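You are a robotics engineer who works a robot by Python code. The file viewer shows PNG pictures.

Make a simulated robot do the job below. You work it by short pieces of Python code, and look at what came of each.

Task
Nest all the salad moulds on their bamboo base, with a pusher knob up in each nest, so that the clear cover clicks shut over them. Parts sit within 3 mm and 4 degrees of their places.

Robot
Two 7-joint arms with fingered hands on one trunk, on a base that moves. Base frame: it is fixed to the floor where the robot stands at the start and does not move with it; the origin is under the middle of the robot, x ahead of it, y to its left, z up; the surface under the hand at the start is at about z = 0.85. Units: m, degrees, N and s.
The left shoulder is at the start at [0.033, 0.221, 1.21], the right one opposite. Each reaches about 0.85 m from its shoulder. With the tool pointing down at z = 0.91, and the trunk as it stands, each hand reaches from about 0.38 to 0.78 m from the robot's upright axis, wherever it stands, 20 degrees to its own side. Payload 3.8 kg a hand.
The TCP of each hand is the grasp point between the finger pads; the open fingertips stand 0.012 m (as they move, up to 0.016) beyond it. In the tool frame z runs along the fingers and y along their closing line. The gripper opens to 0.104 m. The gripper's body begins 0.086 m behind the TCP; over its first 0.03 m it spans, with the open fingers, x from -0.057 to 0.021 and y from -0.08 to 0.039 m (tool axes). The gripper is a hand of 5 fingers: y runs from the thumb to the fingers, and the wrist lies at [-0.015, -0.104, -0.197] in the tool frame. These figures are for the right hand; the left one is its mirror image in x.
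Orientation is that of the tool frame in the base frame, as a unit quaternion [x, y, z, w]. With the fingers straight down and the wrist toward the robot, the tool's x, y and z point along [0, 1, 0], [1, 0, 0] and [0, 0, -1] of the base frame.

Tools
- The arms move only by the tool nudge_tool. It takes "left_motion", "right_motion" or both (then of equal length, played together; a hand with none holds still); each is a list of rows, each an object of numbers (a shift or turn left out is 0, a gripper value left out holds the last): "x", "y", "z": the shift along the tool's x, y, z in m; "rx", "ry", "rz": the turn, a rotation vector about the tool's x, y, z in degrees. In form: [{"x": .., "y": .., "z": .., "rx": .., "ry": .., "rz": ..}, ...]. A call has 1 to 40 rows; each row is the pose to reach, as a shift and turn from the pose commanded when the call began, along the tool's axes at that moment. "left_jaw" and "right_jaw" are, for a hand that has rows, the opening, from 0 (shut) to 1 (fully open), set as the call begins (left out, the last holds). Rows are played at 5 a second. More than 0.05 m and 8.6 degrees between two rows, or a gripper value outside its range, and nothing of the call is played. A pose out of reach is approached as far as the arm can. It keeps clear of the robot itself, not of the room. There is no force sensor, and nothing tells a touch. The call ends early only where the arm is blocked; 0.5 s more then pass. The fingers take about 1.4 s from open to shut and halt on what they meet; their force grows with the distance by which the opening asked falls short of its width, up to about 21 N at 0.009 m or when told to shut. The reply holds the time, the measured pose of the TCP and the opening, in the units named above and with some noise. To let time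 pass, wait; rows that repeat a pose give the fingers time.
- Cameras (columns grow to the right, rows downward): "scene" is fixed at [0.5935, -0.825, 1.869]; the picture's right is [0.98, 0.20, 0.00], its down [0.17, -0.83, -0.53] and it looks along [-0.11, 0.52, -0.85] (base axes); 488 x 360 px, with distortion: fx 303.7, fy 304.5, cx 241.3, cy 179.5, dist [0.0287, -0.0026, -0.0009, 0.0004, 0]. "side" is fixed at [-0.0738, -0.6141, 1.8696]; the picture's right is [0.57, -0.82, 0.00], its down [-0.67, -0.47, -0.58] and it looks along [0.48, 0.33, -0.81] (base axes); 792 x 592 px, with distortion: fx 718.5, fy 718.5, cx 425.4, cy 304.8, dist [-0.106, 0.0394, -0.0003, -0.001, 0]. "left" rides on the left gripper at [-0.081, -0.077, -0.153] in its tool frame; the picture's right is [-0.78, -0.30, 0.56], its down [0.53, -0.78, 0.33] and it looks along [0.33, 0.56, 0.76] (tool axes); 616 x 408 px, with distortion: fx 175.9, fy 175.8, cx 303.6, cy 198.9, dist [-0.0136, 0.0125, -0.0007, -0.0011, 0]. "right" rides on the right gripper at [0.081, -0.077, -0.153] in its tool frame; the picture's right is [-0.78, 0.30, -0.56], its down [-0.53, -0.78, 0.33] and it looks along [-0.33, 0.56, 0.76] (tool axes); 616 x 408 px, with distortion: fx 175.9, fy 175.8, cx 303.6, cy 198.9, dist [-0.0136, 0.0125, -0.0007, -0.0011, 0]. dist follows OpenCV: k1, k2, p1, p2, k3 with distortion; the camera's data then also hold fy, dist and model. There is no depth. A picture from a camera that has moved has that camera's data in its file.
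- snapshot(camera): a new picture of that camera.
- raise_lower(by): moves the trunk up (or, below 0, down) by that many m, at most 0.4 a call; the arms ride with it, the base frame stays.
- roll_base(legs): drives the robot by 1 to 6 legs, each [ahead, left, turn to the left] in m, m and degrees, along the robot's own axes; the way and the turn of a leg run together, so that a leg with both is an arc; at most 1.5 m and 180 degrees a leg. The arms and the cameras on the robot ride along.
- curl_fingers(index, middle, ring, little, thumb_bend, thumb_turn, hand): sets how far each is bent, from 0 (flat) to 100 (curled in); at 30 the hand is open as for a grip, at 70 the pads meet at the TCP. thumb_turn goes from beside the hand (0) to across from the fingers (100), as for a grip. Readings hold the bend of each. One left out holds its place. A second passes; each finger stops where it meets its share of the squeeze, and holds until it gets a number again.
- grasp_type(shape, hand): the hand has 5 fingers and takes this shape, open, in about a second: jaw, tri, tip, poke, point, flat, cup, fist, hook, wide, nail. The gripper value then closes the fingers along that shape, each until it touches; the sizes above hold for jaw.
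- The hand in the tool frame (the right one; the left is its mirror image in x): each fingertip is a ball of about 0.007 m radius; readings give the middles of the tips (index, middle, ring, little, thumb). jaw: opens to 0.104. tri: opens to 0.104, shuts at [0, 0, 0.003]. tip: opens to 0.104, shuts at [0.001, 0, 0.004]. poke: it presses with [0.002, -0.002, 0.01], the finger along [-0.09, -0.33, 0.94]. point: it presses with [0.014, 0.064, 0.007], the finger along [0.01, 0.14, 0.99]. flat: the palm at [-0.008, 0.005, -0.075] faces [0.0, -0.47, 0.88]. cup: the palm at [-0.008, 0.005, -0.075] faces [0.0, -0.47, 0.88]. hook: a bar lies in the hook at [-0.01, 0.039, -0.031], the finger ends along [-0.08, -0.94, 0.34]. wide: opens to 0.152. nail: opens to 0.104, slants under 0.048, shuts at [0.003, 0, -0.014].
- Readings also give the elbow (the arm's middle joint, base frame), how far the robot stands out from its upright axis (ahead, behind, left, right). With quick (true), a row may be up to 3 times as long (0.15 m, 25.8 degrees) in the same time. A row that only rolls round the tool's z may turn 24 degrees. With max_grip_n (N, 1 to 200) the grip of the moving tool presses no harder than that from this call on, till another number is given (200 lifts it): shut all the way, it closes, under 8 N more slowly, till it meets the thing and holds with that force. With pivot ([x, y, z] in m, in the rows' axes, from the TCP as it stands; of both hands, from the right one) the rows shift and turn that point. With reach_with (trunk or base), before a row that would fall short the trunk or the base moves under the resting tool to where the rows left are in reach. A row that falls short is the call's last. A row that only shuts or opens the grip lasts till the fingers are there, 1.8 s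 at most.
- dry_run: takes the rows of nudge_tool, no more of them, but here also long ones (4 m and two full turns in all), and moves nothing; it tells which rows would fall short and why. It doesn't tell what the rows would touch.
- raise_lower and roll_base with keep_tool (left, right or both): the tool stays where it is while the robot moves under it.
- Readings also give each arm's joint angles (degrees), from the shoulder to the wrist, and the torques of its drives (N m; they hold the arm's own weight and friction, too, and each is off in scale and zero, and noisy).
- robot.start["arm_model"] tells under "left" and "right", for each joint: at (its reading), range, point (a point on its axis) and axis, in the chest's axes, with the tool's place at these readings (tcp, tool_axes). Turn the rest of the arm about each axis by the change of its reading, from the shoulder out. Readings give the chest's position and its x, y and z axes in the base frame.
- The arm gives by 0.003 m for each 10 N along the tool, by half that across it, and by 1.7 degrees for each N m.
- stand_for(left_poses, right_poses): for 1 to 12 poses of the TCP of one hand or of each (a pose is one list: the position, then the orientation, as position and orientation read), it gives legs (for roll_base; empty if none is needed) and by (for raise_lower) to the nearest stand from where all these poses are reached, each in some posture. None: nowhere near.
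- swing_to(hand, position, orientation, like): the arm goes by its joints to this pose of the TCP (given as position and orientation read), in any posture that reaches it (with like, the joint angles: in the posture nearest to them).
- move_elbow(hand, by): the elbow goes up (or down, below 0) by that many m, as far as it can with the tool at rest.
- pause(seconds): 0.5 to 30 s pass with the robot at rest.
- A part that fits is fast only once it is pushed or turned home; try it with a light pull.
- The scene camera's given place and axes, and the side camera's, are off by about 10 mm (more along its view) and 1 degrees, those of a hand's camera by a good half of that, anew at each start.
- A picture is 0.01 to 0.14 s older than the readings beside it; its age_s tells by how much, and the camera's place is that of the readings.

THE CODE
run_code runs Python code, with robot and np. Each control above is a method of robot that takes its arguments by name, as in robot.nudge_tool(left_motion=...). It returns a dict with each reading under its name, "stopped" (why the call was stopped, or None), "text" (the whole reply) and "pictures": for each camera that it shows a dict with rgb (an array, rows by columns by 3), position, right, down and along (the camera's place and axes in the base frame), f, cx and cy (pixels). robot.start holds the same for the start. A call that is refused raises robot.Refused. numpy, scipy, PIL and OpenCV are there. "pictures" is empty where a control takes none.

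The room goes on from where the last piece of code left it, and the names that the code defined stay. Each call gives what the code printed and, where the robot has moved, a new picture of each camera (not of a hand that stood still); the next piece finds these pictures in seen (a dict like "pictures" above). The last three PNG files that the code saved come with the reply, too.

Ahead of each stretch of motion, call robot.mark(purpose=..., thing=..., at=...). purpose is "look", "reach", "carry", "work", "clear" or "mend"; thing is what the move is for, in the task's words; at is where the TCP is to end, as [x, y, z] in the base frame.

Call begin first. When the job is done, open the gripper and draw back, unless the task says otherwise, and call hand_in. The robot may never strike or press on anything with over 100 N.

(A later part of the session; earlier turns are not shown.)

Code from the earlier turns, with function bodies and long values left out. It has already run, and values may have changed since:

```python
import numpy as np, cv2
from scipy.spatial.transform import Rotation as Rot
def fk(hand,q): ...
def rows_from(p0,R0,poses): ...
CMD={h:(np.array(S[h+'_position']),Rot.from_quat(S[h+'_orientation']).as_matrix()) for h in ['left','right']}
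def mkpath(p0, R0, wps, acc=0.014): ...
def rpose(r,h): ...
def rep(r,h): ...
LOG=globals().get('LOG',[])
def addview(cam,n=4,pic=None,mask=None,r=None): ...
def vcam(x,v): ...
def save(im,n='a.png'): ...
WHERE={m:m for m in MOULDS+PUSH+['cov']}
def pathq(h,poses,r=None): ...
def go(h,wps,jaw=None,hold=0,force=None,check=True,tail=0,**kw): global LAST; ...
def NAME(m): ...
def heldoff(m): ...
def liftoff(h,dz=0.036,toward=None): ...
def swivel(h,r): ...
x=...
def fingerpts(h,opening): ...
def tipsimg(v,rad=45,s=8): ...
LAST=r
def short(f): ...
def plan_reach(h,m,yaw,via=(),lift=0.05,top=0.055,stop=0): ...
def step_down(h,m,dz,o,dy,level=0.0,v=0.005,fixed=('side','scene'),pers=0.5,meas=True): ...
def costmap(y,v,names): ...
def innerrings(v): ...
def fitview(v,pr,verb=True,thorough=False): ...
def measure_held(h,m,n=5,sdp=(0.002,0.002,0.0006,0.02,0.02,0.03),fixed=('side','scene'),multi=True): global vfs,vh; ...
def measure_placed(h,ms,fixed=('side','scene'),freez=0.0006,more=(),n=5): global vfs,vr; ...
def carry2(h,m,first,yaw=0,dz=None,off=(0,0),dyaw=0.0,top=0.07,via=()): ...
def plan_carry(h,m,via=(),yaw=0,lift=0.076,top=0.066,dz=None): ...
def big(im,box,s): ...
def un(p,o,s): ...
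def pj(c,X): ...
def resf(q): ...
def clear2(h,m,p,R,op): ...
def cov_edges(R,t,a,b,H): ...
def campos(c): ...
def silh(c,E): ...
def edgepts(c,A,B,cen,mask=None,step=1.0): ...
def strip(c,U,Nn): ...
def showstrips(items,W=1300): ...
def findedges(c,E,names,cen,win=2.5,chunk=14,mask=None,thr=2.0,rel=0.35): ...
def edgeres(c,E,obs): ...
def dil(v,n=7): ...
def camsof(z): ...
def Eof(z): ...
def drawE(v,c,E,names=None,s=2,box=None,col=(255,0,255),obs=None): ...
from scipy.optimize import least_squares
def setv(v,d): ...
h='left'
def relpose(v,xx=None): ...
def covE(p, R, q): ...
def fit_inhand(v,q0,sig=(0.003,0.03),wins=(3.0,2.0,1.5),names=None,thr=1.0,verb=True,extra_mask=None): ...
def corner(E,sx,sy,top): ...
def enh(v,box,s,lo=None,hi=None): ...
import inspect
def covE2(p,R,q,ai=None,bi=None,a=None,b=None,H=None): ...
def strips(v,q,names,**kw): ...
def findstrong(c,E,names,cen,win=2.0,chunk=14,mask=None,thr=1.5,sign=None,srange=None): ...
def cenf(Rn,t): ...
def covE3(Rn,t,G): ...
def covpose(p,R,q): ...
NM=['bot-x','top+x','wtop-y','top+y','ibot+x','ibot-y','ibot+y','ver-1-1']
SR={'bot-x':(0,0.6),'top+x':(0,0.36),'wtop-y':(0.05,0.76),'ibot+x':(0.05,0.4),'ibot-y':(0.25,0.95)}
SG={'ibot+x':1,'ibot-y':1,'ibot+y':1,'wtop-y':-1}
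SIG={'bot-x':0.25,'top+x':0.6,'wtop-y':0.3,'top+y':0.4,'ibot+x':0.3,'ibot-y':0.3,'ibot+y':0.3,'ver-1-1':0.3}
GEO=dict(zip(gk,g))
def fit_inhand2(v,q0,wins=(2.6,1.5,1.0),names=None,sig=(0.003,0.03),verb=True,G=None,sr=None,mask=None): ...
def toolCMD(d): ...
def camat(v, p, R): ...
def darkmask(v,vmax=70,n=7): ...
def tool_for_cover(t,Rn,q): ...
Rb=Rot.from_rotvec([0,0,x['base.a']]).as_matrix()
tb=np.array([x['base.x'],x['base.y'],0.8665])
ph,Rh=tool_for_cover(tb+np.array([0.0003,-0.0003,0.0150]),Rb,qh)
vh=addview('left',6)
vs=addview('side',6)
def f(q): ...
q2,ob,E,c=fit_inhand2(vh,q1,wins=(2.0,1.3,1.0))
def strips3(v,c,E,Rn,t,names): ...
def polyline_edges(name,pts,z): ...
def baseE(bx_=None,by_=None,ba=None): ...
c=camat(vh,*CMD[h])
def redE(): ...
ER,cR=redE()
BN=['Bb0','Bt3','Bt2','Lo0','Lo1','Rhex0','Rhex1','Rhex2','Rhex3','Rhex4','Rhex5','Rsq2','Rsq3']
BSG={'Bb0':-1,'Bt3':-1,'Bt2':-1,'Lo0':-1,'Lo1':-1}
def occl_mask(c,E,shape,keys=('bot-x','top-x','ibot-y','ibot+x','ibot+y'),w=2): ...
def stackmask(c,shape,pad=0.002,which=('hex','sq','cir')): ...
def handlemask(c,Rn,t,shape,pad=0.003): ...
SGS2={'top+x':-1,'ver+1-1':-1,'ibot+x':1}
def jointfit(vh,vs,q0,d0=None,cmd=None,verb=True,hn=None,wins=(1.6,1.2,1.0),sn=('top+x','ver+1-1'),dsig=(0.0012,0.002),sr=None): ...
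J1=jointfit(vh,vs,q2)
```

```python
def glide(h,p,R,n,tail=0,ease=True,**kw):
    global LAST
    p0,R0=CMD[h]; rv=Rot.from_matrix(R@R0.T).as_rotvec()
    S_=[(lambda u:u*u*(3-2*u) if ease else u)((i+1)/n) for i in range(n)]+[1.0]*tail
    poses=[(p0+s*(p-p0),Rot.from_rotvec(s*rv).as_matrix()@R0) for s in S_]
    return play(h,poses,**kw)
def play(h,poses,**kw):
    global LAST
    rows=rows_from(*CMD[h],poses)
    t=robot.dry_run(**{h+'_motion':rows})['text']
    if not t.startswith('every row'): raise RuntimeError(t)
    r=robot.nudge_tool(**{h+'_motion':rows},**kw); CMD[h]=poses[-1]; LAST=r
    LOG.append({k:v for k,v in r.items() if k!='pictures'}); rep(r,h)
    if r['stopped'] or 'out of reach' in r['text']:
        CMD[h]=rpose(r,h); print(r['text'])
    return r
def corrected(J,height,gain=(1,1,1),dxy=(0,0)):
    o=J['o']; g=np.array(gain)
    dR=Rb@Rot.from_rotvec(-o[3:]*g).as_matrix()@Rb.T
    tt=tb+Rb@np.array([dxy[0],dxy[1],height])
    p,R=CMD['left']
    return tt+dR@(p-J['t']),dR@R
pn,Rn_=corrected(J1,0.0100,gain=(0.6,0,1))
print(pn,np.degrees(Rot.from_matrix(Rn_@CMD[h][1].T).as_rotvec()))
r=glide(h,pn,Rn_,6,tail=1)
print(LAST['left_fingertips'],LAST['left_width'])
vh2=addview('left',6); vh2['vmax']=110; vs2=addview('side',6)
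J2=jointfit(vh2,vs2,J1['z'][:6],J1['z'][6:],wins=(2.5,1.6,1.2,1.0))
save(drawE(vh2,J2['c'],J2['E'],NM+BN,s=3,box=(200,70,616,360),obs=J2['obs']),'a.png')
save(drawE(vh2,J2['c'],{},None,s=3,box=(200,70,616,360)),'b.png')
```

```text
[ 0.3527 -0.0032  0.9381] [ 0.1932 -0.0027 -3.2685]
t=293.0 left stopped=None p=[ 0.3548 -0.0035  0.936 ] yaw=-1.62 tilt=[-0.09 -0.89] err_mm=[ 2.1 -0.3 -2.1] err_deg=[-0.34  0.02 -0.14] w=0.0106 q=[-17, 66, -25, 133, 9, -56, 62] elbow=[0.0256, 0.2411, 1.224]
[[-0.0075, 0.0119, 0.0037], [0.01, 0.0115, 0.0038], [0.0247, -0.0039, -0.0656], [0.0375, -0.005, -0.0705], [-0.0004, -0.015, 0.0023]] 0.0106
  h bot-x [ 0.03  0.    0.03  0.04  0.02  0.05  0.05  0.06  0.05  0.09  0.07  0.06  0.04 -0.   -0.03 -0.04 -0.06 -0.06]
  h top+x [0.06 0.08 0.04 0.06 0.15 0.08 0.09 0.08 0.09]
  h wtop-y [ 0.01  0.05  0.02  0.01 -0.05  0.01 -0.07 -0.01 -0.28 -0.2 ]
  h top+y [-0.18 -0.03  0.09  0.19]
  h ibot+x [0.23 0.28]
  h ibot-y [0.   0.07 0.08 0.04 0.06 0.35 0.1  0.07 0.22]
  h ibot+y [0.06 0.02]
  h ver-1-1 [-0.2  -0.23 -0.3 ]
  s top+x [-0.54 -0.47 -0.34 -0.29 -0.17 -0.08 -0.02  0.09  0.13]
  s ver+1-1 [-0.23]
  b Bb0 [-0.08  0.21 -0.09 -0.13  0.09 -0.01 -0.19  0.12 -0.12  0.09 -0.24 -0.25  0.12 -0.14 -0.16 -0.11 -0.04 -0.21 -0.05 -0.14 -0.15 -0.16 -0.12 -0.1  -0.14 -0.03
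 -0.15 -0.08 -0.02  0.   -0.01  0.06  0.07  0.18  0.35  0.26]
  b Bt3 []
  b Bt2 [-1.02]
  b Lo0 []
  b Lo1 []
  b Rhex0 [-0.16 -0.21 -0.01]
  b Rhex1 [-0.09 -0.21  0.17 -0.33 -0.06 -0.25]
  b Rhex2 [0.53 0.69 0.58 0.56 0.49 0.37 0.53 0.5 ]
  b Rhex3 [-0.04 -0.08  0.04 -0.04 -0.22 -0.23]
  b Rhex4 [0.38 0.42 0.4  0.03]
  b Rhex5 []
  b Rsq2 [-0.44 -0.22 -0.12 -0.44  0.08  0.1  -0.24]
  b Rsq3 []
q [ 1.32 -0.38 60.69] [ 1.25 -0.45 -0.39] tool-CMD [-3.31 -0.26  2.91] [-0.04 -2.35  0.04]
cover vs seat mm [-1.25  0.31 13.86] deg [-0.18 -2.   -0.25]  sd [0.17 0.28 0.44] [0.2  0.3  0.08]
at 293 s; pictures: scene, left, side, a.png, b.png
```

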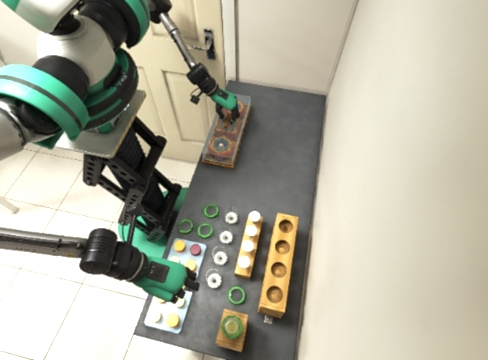

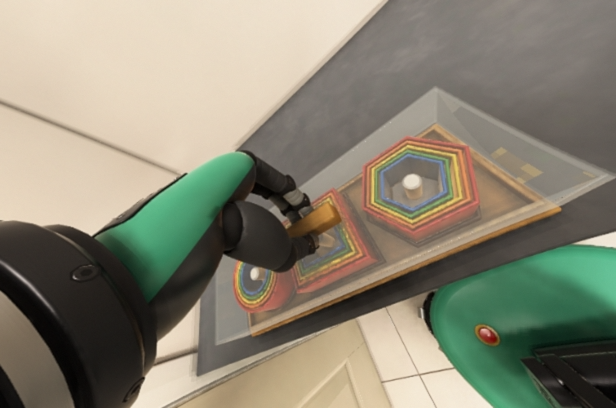

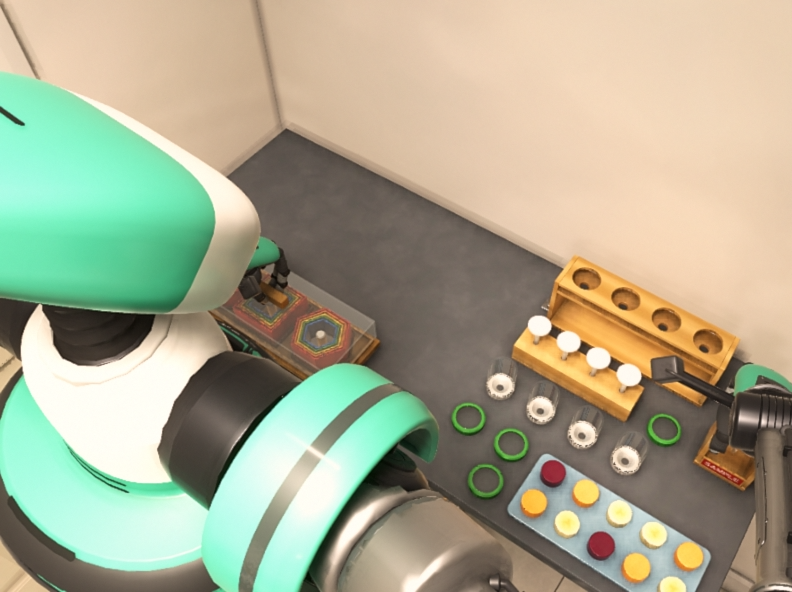

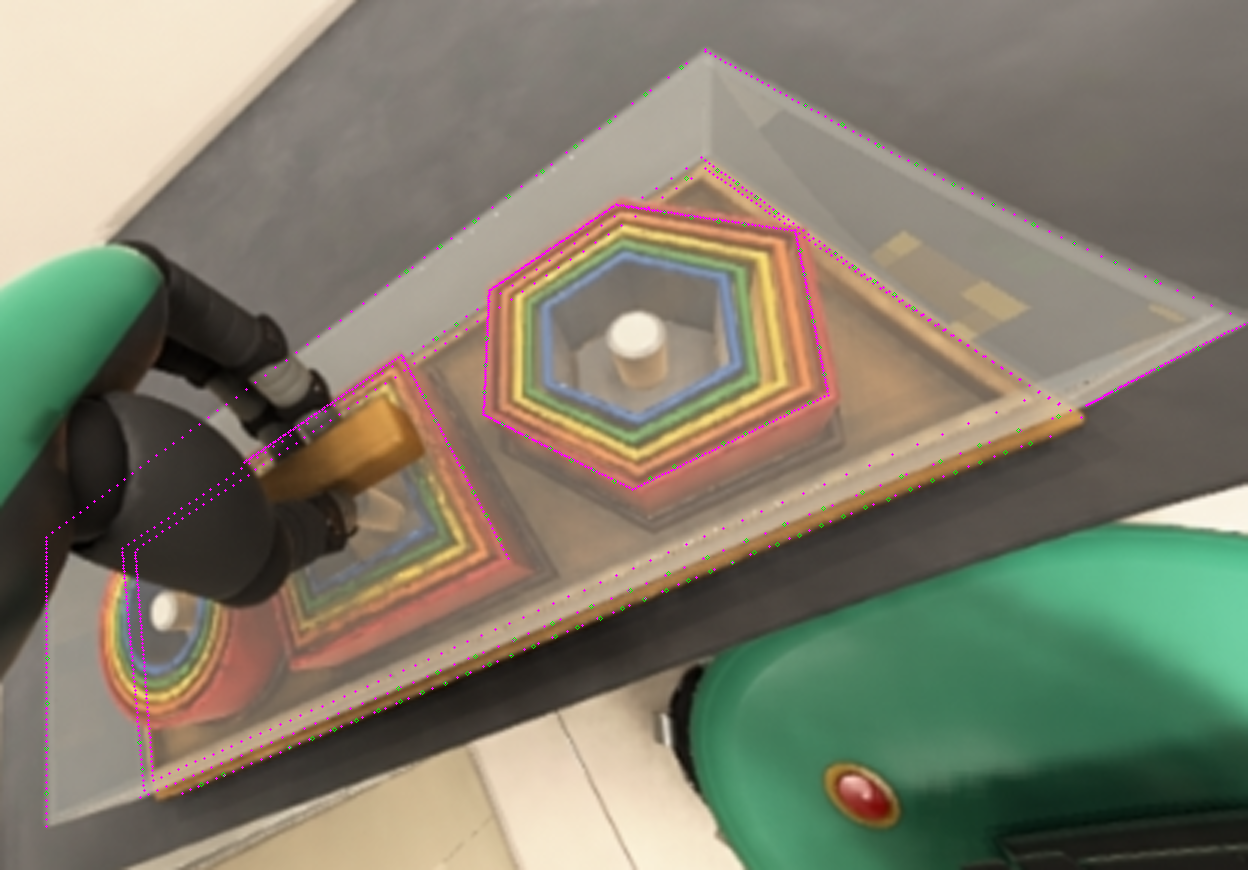

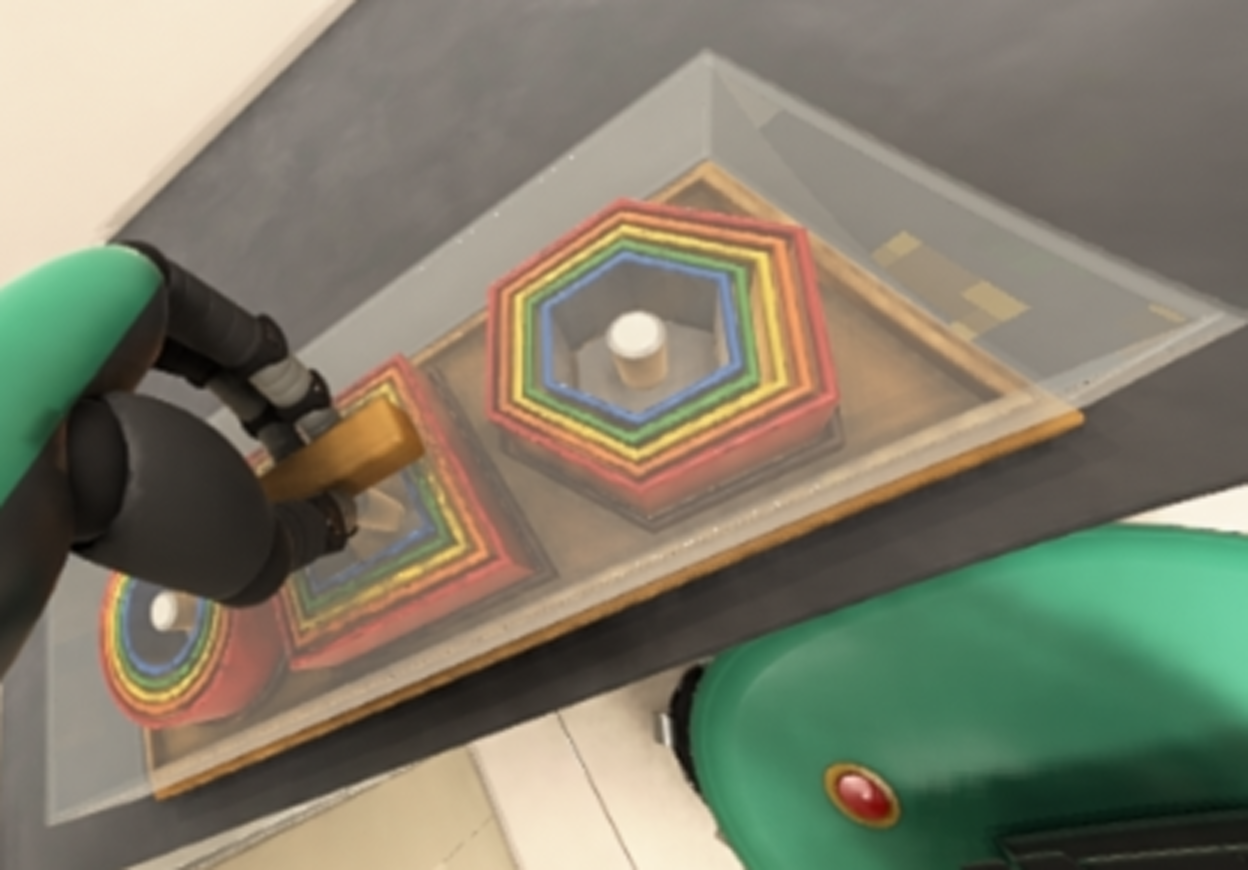

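```python
BN=['Bb0','Bt3','Bt2','Lo0','Lo1','Rhex0','Rhex4','Rhex5','Rsq3','Rhex1','Rsq2']
BN=['Bb0','Bt3','Bt2','Lo0','Lo1','Rhex0','Rhex3','Rhex4','Rhex5']
d0=np.r_[-0.0002,-0.0005,-0.0006,0,0,0]
J2=jointfit(vh2,vs2,J2['z'][:6],d0,wins=(1.3,1.0,1.0),dsig=(0.001,0.0015))
save(drawE(vh2,J2['c'],J2['E'],NM+BN+['Rhex1','Rhex2'],s=3,box=(200,70,616,360),obs=J2['obs']),'a.png')
E=J2['E']; c=J2['c']; items=[]
for k in ['Bb0','Bt0','bot-x','Bt3','Lo3','Li3','ibot-y','Bt2','Li2','ibot+x','Lo1','Li1','ibot+y']:
    e=edgepts(c,E[k][0],E[k][1],np.r_[x['base.x'],x['base.y'],E[k][0][2]])
    if e is not None: items.append((k,strip(c,e[1],e[2])))
save(showstrips(items),'b.png')
```

```text
h bot-x [ 0.05  0.02  0.05  0.06  0.04  0.07  0.06  0.08  0.06  0.11  0.09  0.07  0.05  0.01 -0.02 -0.03 -0.05 -0.05]
  h top+x [0.27 0.27 0.22 0.22 0.3  0.22 0.21 0.18 0.18]
  h wtop-y [-0.01  0.03  0.01  0.   -0.06  0.   -0.07 -0.01 -0.28 -0.19]
  h top+y [-0.19 -0.04  0.08  0.18]
  h ibot+x [0.29 0.34]
  h ibot-y [0.01 0.09 0.1  0.05 0.07 0.12 0.08 0.24]
  h ibot+y [0.05]
  h ver-1-1 [-0.18 -0.21 -0.28]
  s top+x [-0.48 -0.4  -0.31 -0.24 -0.14 -0.09  0.01  0.08  0.1 ]
  s ver+1-1 [0.36]
  b Bb0 [-0.04  0.24  0.07 -0.02  0.14  0.03 -0.07  0.15 -0.03  0.1  -0.16 -0.18  0.17 -0.11 -0.09 -0.11 -0.01 -0.13 -0.08 -0.11 -0.1  -0.15 -0.11 -0.05 -0.16 -0.02
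 -0.13 -0.1  -0.03  0.02 -0.01  0.1   0.2   0.34  0.21]
  b Bt3 []
  b Bt2 []
  b Lo0 []
  b Lo1 []
  b Rhex0 [-0.07 -0.25 -0.15]
  b Rhex3 [ 0.83  1.07 -0.1  -0.15 -0.17]
  b Rhex4 [-0.25 -0.05 -0.23 -0.6  -0.22]
  b Rhex5 [0.21]
q [ 1.48 -0.39 60.6 ] [ 1.25 -0.54 -0.38] tool-CMD [ 0.42  0.08 -0.77] [ 0.01 -0.01  0.06]
cover vs seat mm [-0.02  0.87 10.21] deg [-0.26  0.34 -0.23]  sd [0.16 0.3  0.42] [0.19 0.26 0.08]
at 293 s; pictures: a.png, b.png
```

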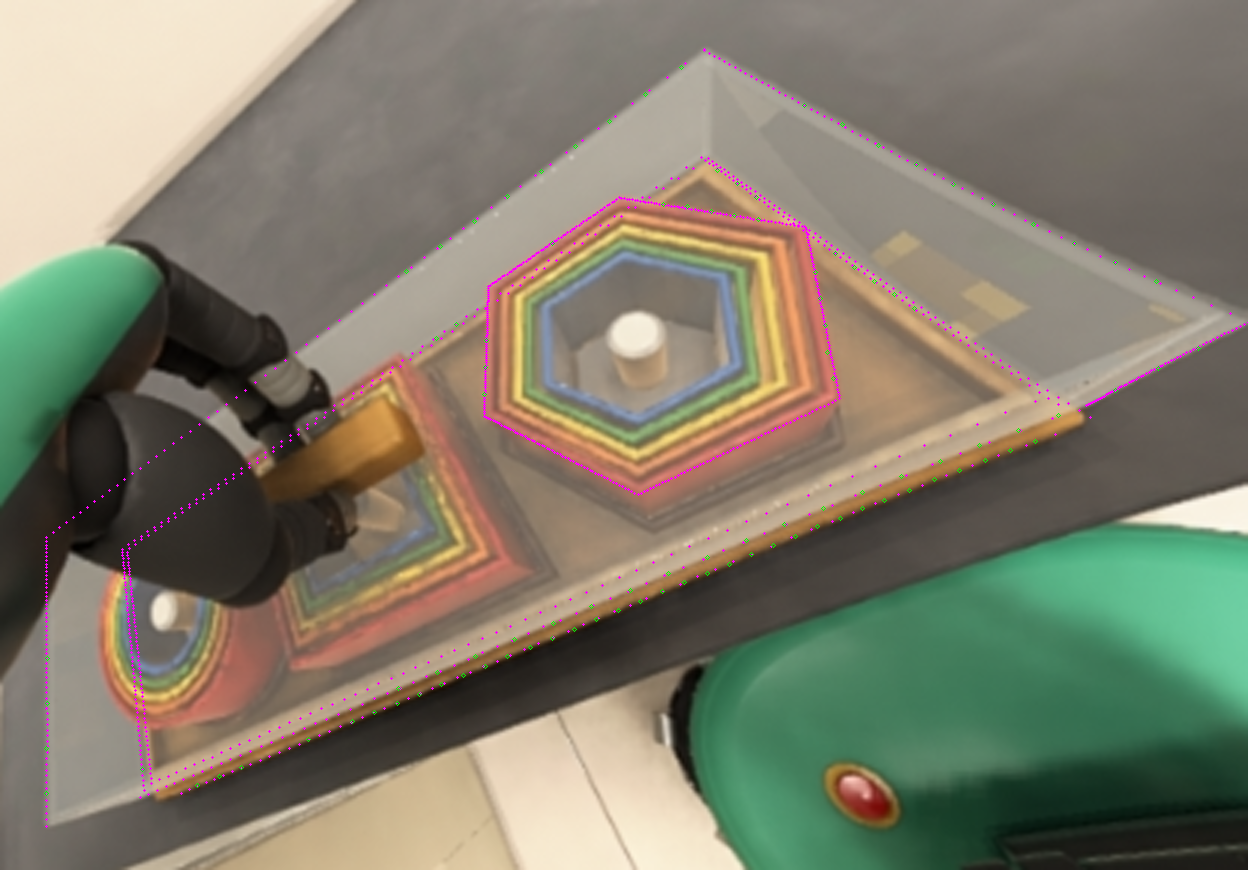

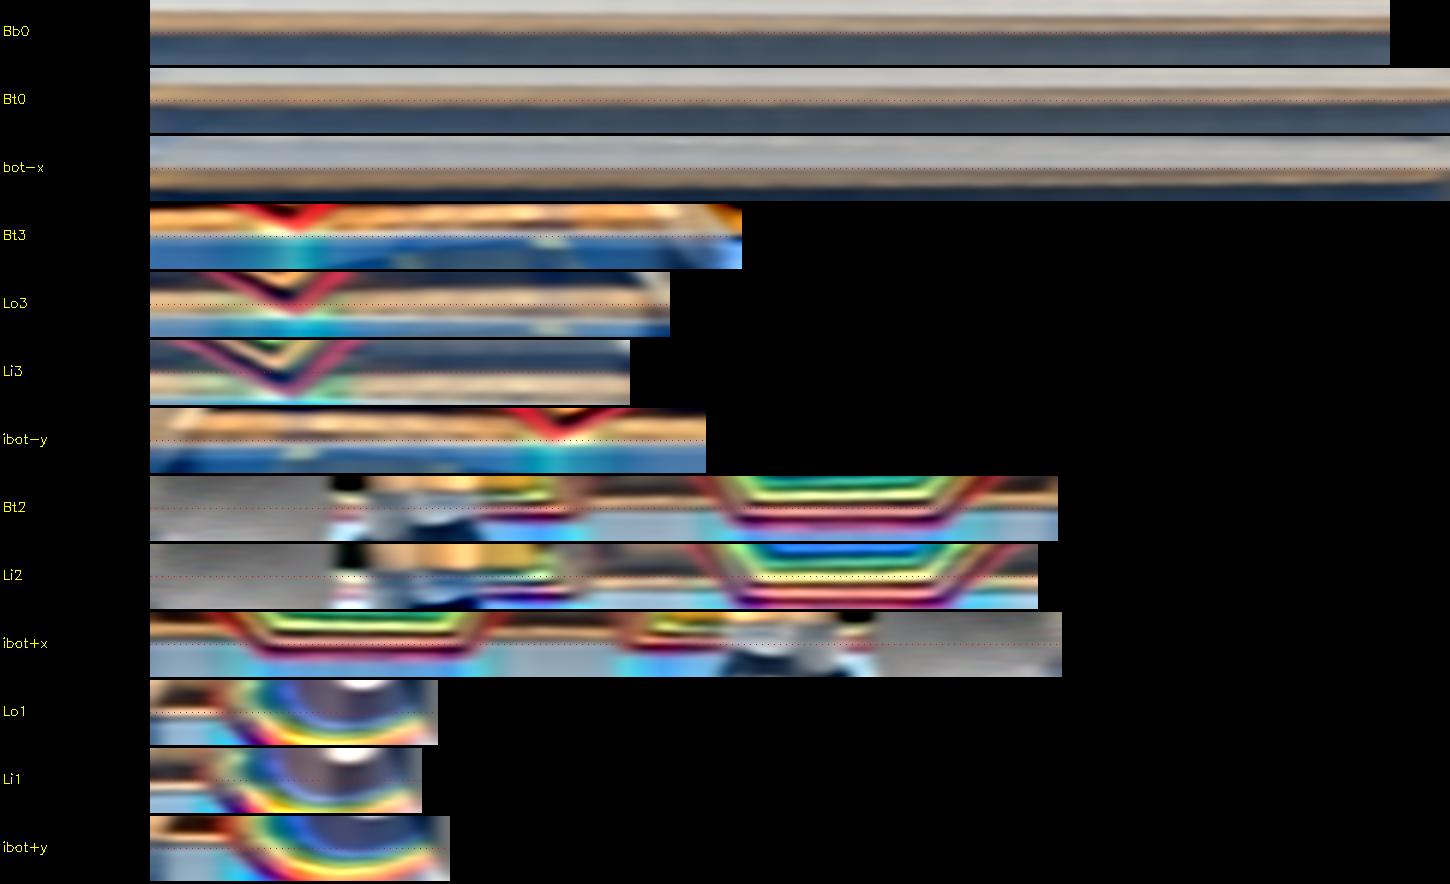

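```python
BN=['Bb0','Bt3','Li3','Li2','Li1','Lo0','Rhex0','Rhex3','Rhex4','Rhex5']
BSG.update({'Li3':1,'Li2':1,'Li1':1})
_om=occl_mask
def occl_mask(c,E,shape,keys=('bot-x','top-x','ibot-y','ibot+x','ibot+y'),w=1): return _om(c,E,shape,keys,w)
J2b=jointfit(vh2,vs2,J2['z'][:6],J2['z'][6:],wins=(1.0,1.0),dsig=(0.001,0.0015))
print()
J1b=jointfit(vh,vs,J1['z'][:6],d0,cmd=(ph,Rh),wins=(1.0,1.0),dsig=(0.001,0.0015))
# dense cross-check of the view pose
import time; t0=time.time()
for v,J in ((vh2,J2b),):
    c=J['c']; E=J['E']; shp=v['pic']['rgb'].shape[:2]
    inside=np.zeros(shp,np.uint8)
    X=np.concatenate([E[k][0][None]+np.linspace(0,1,30)[:,None]*(E[k][1]-E[k][0])[None] for k in ('itop-x','ibot+x','ibot-y','ibot+y')])
    cv2.fillConvexPoly(inside,cv2.convexHull(np.round(pj(c,X)).astype(np.int32)),1)
    inside=cv2.erode(inside,np.ones((3,3),np.uint8))
    v['mask0']=v.get('mask0',v['mask']).copy()
    v['maskd']=np.maximum(np.maximum(v['mask0'],handlemask(c,J['Rn'],J['t'],shp)),1-inside).astype(v['mask'].dtype)
    im=np.clip(v['pic']['rgb'],0,255).astype(np.uint8).copy(); im[v['maskd']>0]//=3; save(im,'a.png')
print(vh2['mask'].dtype,vh2['mask'].max())
```

```text
h bot-x [ 0.06  0.03  0.05  0.06  0.04  0.07  0.06  0.08  0.06  0.1   0.08  0.07  0.04  0.   -0.03 -0.05 -0.06 -0.07]
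  h top+x [0.32 0.33 0.27 0.27 0.34 0.26 0.25 0.22 0.21]
  h wtop-y [-0.    0.04  0.01  0.01 -0.06  0.   -0.07 -0.01 -0.28 -0.2 ]
  h top+y [-0.17 -0.03  0.09  0.18]
  h ibot+x [0.31 0.36]
  h ibot-y [0.01 0.09 0.1  0.06 0.08 0.12 0.08 0.23]
  h ibot+y [0.06]
  h ver-1-1 [-0.18 -0.22 -0.3 ]
  s top+x [-0.53 -0.45 -0.36 -0.29 -0.19 -0.15 -0.04  0.03  0.05]
  s ver+1-1 [0.29]
  b Bb0 [-0.06  0.23  0.11 -0.    0.1   0.06 -0.09  0.18 -0.03  0.12 -0.16 -0.19  0.19 -0.1  -0.09 -0.09  0.01 -0.15 -0.05 -0.1  -0.11 -0.14 -0.1  -0.05 -0.15 -0.01
 -0.13 -0.09 -0.02  0.02 -0.01  0.02  0.09  0.14  0.11  0.22  0.34  0.22]
  b Bt3 []
  b Li3 [ 0.02 -0.34 -0.05 -0.09 -0.23 -0.08 -0.13 -0.17 -0.31]
  b Li2 [-0.16 -0.05  0.12]
  b Li1 [-0.39]
  b Lo0 []
  b Rhex0 [-0.08 -0.26 -0.17]
  b Rhex3 [ 1.11 -0.02  0.16  0.13  0.09]
  b Rhex4 [ 0.12  0.2   0.07 -0.32 -0.06]
  b Rhex5 [0.35]
q [ 1.52 -0.39 60.57] [ 1.27 -0.56 -0.38] tool-CMD [ 0.42  0.19 -1.03] [ 0.02 -0.03  0.06]
cover vs seat mm [-0.    1.03  9.97] deg [-0.27  0.34 -0.24]  sd [0.16 0.29 0.38] [0.19 0.27 0.08]

  h bot-x [ 0.12  0.06  0.06  0.05  0.1   0.23  0.3   0.31 -0.03 -0.22 -0.18 -0.11  0.   -0.02 -0.06 -0.    0.01]
  h top+x [-0.17 -0.15 -0.07 -0.11  0.01 -0.04 -0.01 -0.05 -0.09]
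  h wtop-y [ 0.26  0.22  0.21  0.11  0.11  0.03 -0.06 -0.13 -0.17 -0.32]
  h top+y [-0.44 -0.18 -0.06 -0.07]
  h ibot+x [0.26 0.22 0.28 0.25 0.25 0.26 0.29 0.32]
  h ibot-y [-0.28 -0.24 -0.28 -0.33 -0.85  1.09  0.37  0.12 -0.32]
  h ibot+y [0.04 0.08]
  h ver-1-1 [ 0.09 -0.14 -0.28]
  s top+x [-0.3  -0.18 -0.19 -0.18 -0.17 -0.04 -0.09 -0.08 -0.01]
  s ver+1-1 [0.87]
  b Bb0 [ 0.04  0.04 -0.02  0.02  0.05 -0.04  0.   -0.08 -0.1  -0.19 -0.06  0.14 -0.17 -0.15 -0.22 -0.11 -0.11 -0.22 -0.23 -0.22 -0.11 -0.21 -0.11 -0.13 -0.21 -0.08
 -0.16 -0.1 ]
  b Bt3 [0.1  0.03 0.09 0.07 0.12 0.24 0.28]
  b Li3 [-0.09 -0.68 -0.45 -0.27 -0.3  -0.41 -0.39 -0.46]
  b Li2 [-0.19 -0.19  0.04]
  b Li1 [0.22]
  b Lo0 [ 0.19 -0.05  0.22  0.13 -0.24  0.22 -0.02  0.16 -0.02 -0.01  0.32 -0.09  0.42  0.24 -0.    0.06 -0.08  0.17]
  b Rhex0 [-0.06 -0.18 -0.27  0.02]
  b Rhex3 [0.04 0.04 0.16 0.14 0.47 0.28]
  b Rhex4 [ 0.58  0.51  0.09 -0.15  0.02  0.01 -0.47]
  b Rhex5 [-0.05 -0.24 -0.3 ]
q [ 1.27 -0.33 60.92] [ 1.41 -0.37 -0.87] tool-CMD [ 0.56 -0.76 -1.07] [ 0.07 -0.06 -0.2 ]
cover vs seat mm [ 0.57 -0.22 13.9 ] deg [-0.24  0.44  3.27]  sd [0.17 0.27 0.34] [0.19 0.26 0.08]
uint8 1
at 293 s; pictures: a.png
```

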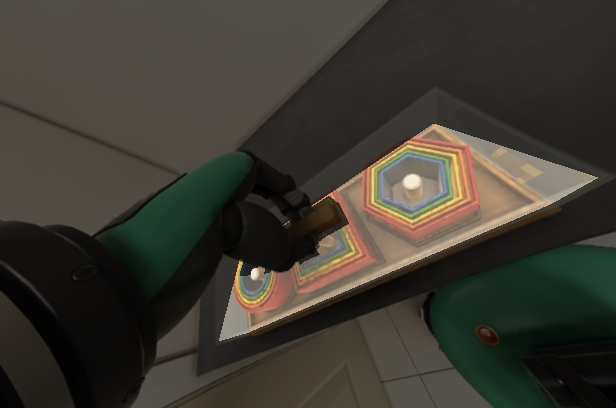

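```python
Ju=dict(J2b); 
pa_,Ra_=corrected(Ju,0.0092,gain=(0.6,0.6,1),dxy=(0,0.0001))
pb_=pa_+np.array([0,0,-0.0057])
p0,R0=CMD[h]; rv=Rot.from_matrix(Ra_@R0.T).as_rotvec()
print(pa_-p0,np.degrees(rv))
poses=[(p0+0.5*(pa_-p0),Rot.from_rotvec(0.5*rv).as_matrix()@R0),(pa_,Ra_)]+[(pa_+s*(pb_-pa_),Ra_) for s in (0.1,0.35,0.7,1.0)]
r=play(h,poses)
print(LAST['left_fingertips'],LAST['left_width'],LAST['left_joint torques'])
vh3=addview('left',6); vh3['vmax']=110; vs3=addview('side',6)
J3=jointfit(vh3,vs3,J2b['z'][:6],J2b['z'][6:],wins=(1.3,1.0,1.0),dsig=(0.001,0.0015))
save(drawE(vh3,J3['c'],J3['E'],NM+BN,s=3,box=(200,70,616,360),obs=J3['obs']),'a.png')
save(drawE(vh3,J3['c'],{},None,s=3,box=(200,70,616,360)),'b.png')
```

```text
[-0.0002 -0.0011 -0.0008] [ 0.1612 -0.2082  0.2352]
t=294.7 left stopped=None p=[ 0.3551 -0.0047  0.9308] yaw=-1.38 tilt=[ 0.48 -0.82] err_mm=[ 2.6 -0.4 -0.8] err_deg=[ 0.06  0.3  -0.13] w=0.0106 q=[-17, 64, -26, 132, 8, -56, 61] elbow=[0.0244, 0.2381, 1.2141]
[[-0.0075, 0.0119, 0.0037], [0.01, 0.0115, 0.0038], [0.0247, -0.0039, -0.0656], [0.0375, -0.005, -0.0705], [-0.0004, -0.015, 0.0023]] 0.0106 [4.63, 8.89, 3.84, 6.09, -0.61, 0.27, 0.04]
  h bot-x [ 0.03  0.05  0.07  0.05  0.05  0.03  0.01  0.03 -0.01  0.02  0.   -0.01 -0.06 -0.06 -0.06  0.01 -0.01 -0.06]
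  h top+x [0.28 0.26 0.33 0.33 0.34 0.27 0.35 0.37 0.36]
  h wtop-y [-0.04 -0.03  0.04  0.03  0.1   0.04  0.08  0.07  0.06  0.05 -0.03]
  h top+y [-0.32 -0.24  0.07  0.47]
  h ibot+x []
  h ibot-y [-0.96 -0.92]
  h ibot+y [-0.18]
  h ver-1-1 [-0.09 -0.03  0.02]
  s top+x [-0.22 -0.15 -0.16 -0.08 -0.1  -0.05 -0.02  0.01  0.01]
  s ver+1-1 [0.43]
  b Bb0 [ 0.67  0.2   0.09  0.01  0.18  0.15 -0.16 -0.04  0.18 -0.11 -0.02  0.06  0.04 -0.15 -0.08 -0.08 -0.19 -0.05 -0.09 -0.13 -0.14 -0.1  -0.08 -0.12  0.05 -0.1
 -0.1  -0.12 -0.14 -0.04  0.02  0.03  0.07  0.06  0.09]
  b Bt3 [-0.27 -0.26 -0.04  0.04  0.04 -0.01 -0.01  0.15 -0.06  0.12  0.17  0.18  0.22]
  b Li3 [-0.25 -0.53 -0.3  -0.11 -0.2  -0.12 -0.29 -0.15 -0.29 -0.14]
  b Li2 []
  b Li1 []
  b Lo0 []
  b Rhex0 [-0.18 -0.66 -0.17]
  b Rhex3 [ 0.28 -0.05  0.18  0.17  0.31]
  b Rhex4 [0.36 0.11 0.07]
  b Rhex5 [0.48]
q [ 1.02 -0.13 60.29] [ 0.83 -0.85 -0.47] tool-CMD [-0.17  0.09 -0.92] [ 0.1  -0.01 -0.17]
cover vs seat mm [-0.35 -0.44  3.88] deg [-0.31 -0.29 -0.14]  sd [0.17 0.28 0.49] [0.22 0.26 0.08]
at 295 s; pictures: scene, left, side, a.png, b.png
```

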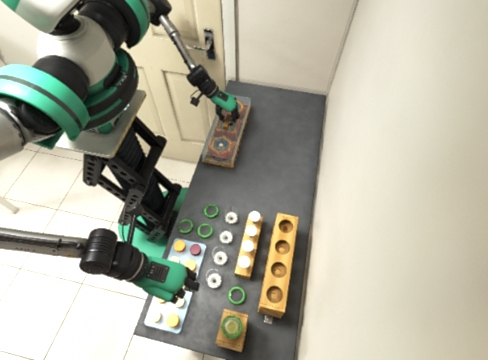

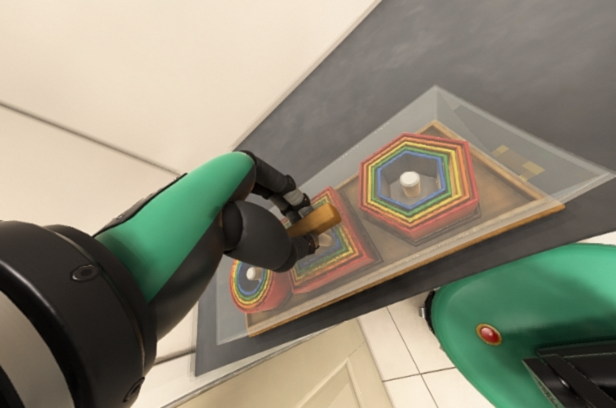

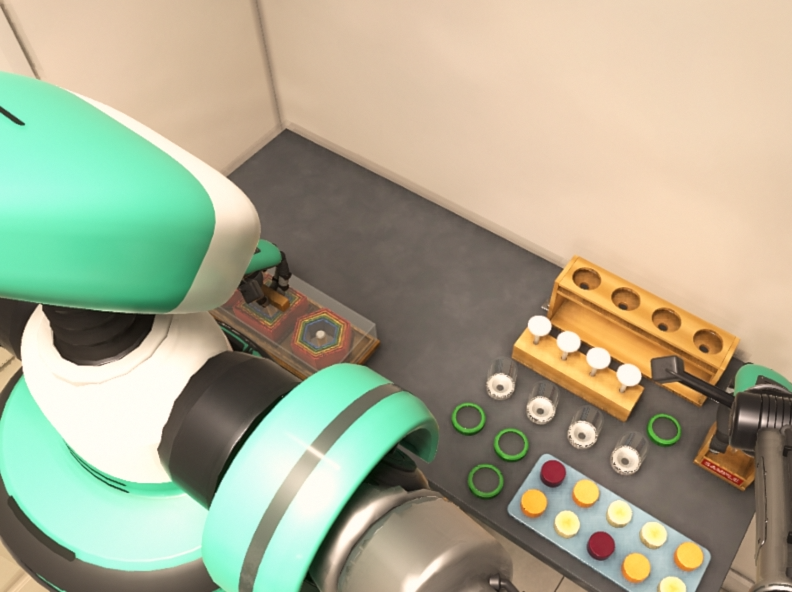

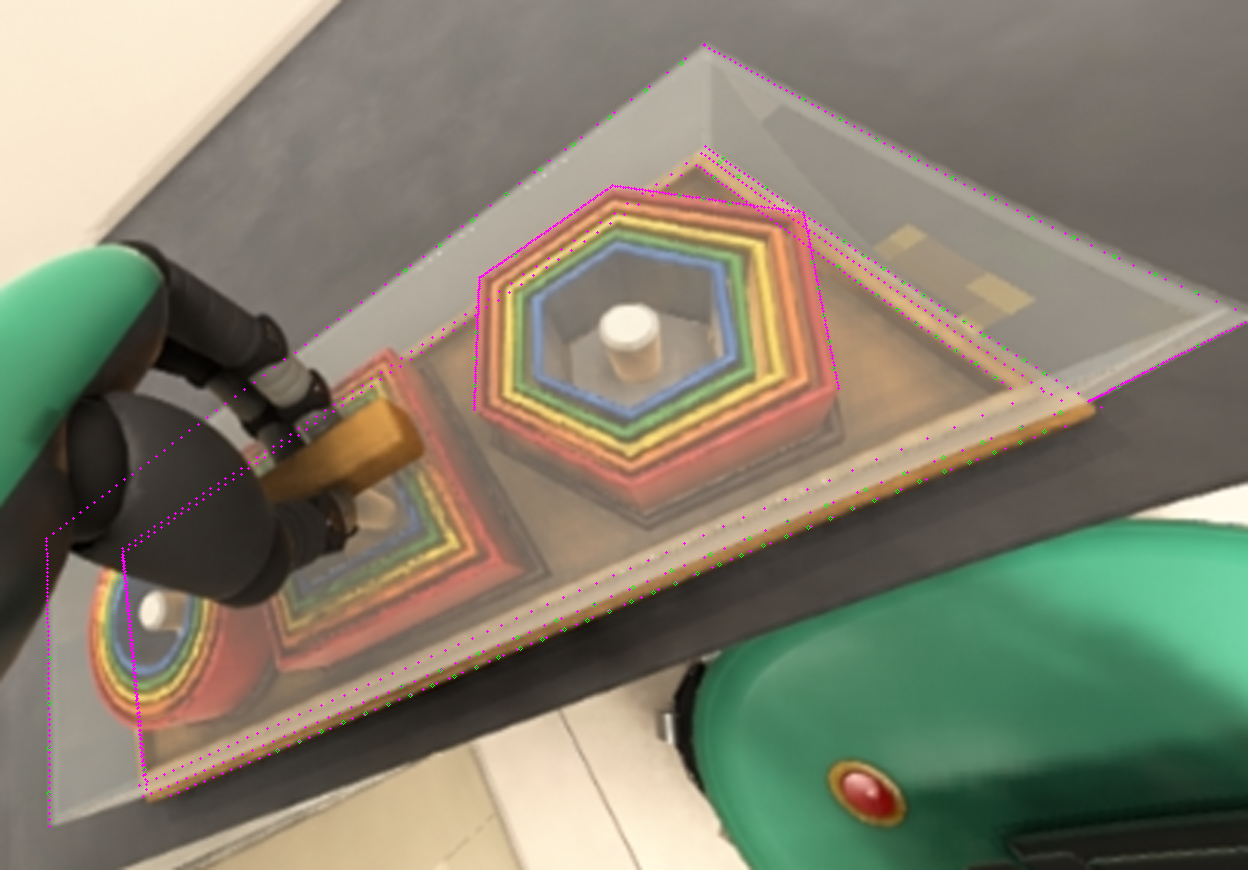

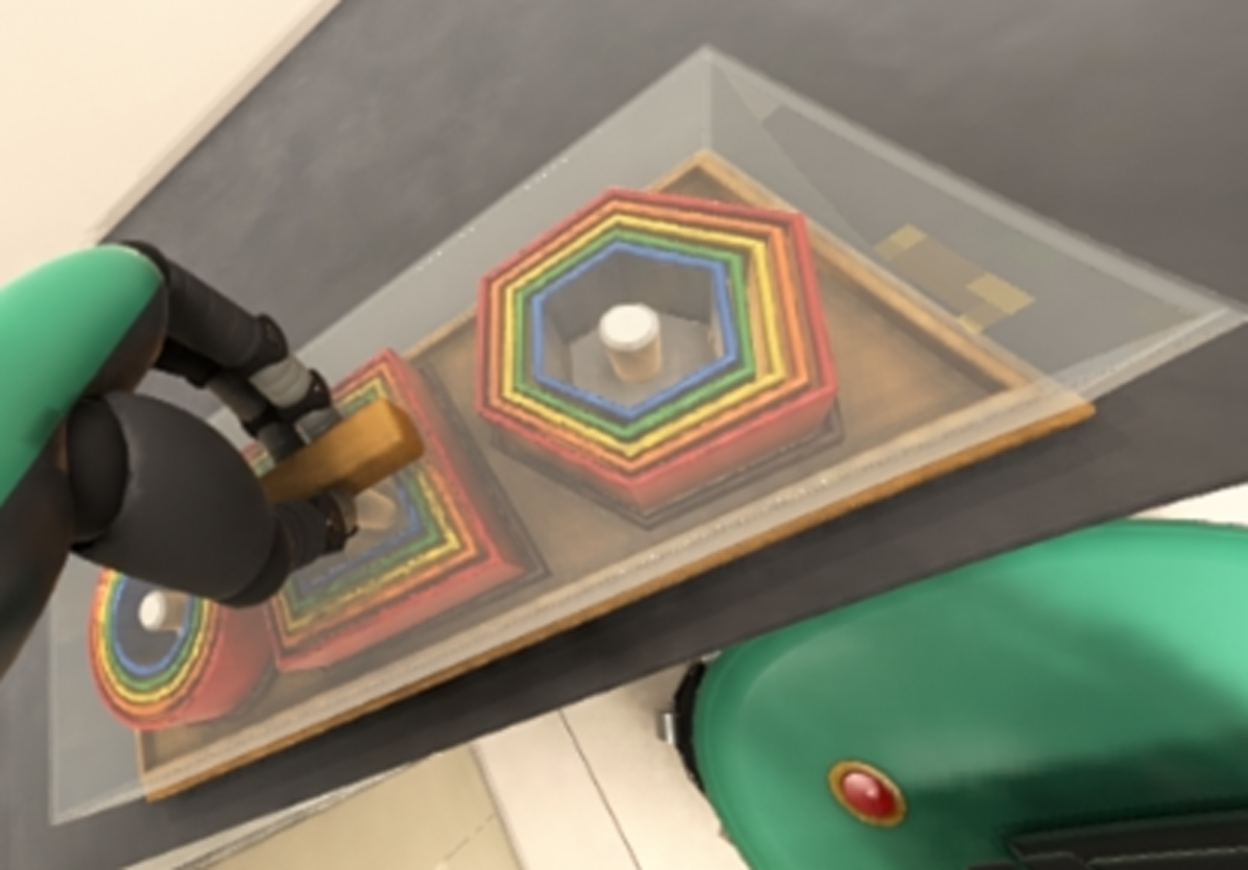

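```python
tq0=np.array(LAST['left_joint torques']); P3=CMD[h]
p0,R0=CMD[h]
pe=p0+np.array([0.0002,0.0002,-0.0123])
robot.mark(purpose='work',thing='clear cover',at=[float(v) for v in pe])
poses=[(p0+s*(pe-p0),R0) for s in (0.12,0.3,0.5,0.7,0.88,1.0,1.0)]
r=play(h,poses)
print(LAST['left_fingertips'],LAST['left_width'],np.round(np.array(LAST['left_joint torques'])-tq0,2))
vh4=addview('left',6); vh4['vmax']=110; vs4=addview('side',6)
print(short(pathq)[:1500])
```

```text
t=296.3 left stopped=None p=[ 0.3547 -0.0048  0.9265] yaw=-1.46 tilt=[ 0.31 -1.14] err_mm=[ 2.  -0.7  7.2] err_deg=[-0.1  -0.02 -0.21] w=0.0114 q=[-17, 63, -26, 131, 7, -55, 61] elbow=[0.0257, 0.238, 1.2143]
[[-0.0075, 0.0106, 0.0034], [0.0089, 0.0115, 0.0035], [0.0247, -0.0039, -0.0656], [0.0375, -0.005, -0.0705], [-0.0004, -0.015, 0.0023]] 0.0114 [-4.27  0.14 -2.46 -4.04  0.75 -0.52 -0.02]

 r <COPY 1> <TO_BOOL > <POP_JUMP_IF_TRUE to L1> LAST ->r np array + NULL|self r 'chest position' <B_SUBSCR > <CALL 1> ->cp np array + NULL|self r 'chest axes' <B_SUBSCR > <CALL 1> T ->cR np array + NULL|self r, h '_joint angles' <B_OP +> <B_SUBSCR > float <CALL 2> ->q <LIST 0> ->Q 
 poses <GET_ITER > <FOR_ITER to L3> <UNPACK_SEQUENCE 2> ->p, R 
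 ik + NULL h, p R, q cp, cR <CALL 6> <UNPACK_SEQUENCE 3> ->q, n ->pj, Q append + NULL|self np r_ q, n 1000 <B_OP *> pj 3 <B_SUBSCR > <TUPLE 3> <B_SUBSCR > <CALL 1> <JUMP_BACKWARD to L2> 
 <END_FOR > 
 np array + NULL|self Q <CALL 1> <RETURN_VALUE >
at 296 s; pictures: scene, left, side
```

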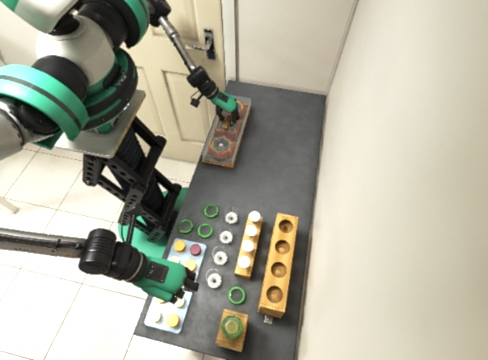

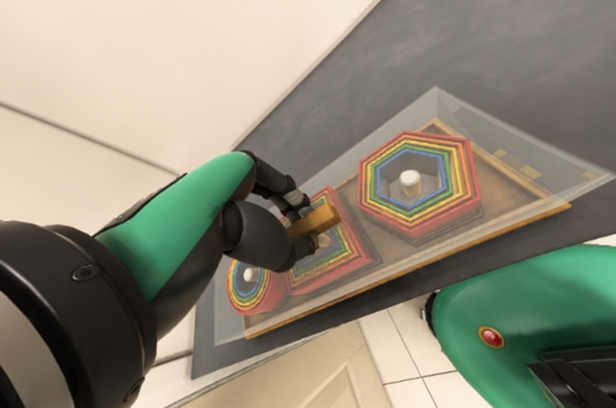

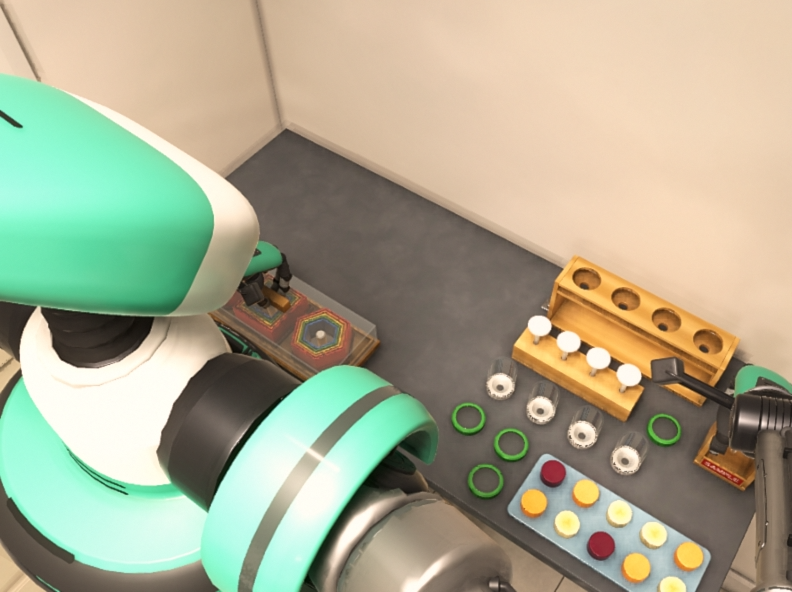

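```python
d4=J3['z'][6:]+np.array([0,0,0.008,0,0,0])
pc,Rc_=CMD[h]
J4=jointfit(vh4,vs4,J3['z'][:6],J3['z'][6:],cmd=(pc+np.array([0,0,0.008]),Rc_),wins=(1.5,1.2,1.0,1.0),dsig=(0.0015,0.003))
save(drawE(vh4,J4['c'],J4['E'],NM+BN,s=3,box=(200,70,616,360),obs=J4['obs']),'a.png')
save(drawE(vh4,J4['c'],{},None,s=3,box=(200,70,616,360)),'b.png')
save(drawE(vs4,vcam(x,vs4),J4['E'],['bot-x','bot-y','top+x','ibot+x','top-y','top-x','ver+1-1','ver-1-1','Bt3','Bt0','Bb3'],s=6,box=(200,230,400,390),obs=J4['obs_s']),'c.png')
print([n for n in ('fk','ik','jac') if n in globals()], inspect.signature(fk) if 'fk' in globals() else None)
print(LAST['chest position'],LOG[-2]['chest position'])
```

```text
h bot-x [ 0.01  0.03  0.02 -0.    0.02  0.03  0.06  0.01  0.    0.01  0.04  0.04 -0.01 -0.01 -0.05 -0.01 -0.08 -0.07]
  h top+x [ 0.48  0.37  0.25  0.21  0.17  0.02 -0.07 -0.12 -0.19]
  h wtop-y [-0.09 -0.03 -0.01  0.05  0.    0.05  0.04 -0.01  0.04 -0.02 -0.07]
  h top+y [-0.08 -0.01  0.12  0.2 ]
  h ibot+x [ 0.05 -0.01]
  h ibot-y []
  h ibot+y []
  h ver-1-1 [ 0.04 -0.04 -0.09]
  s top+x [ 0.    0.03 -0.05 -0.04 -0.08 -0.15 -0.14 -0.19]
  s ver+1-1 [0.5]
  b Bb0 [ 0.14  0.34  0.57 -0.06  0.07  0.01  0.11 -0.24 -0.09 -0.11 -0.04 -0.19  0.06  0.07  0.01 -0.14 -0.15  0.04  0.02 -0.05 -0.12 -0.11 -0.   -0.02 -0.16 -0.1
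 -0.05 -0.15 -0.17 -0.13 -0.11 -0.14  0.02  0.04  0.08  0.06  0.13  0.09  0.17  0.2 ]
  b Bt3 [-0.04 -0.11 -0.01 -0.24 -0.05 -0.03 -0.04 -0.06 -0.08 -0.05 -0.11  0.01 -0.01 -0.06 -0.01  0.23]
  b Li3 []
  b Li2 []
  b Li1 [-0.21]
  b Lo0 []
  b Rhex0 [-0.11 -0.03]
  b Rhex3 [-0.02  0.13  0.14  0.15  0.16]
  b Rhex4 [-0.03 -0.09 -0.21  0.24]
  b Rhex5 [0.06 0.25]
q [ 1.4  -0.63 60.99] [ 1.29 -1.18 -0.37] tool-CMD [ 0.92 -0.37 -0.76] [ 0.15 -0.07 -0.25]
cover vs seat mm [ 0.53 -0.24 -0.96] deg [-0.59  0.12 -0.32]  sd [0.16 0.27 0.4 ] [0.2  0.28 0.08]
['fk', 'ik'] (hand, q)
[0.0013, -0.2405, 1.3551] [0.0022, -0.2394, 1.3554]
at 296 s; pictures: a.png, b.png, c.png
```

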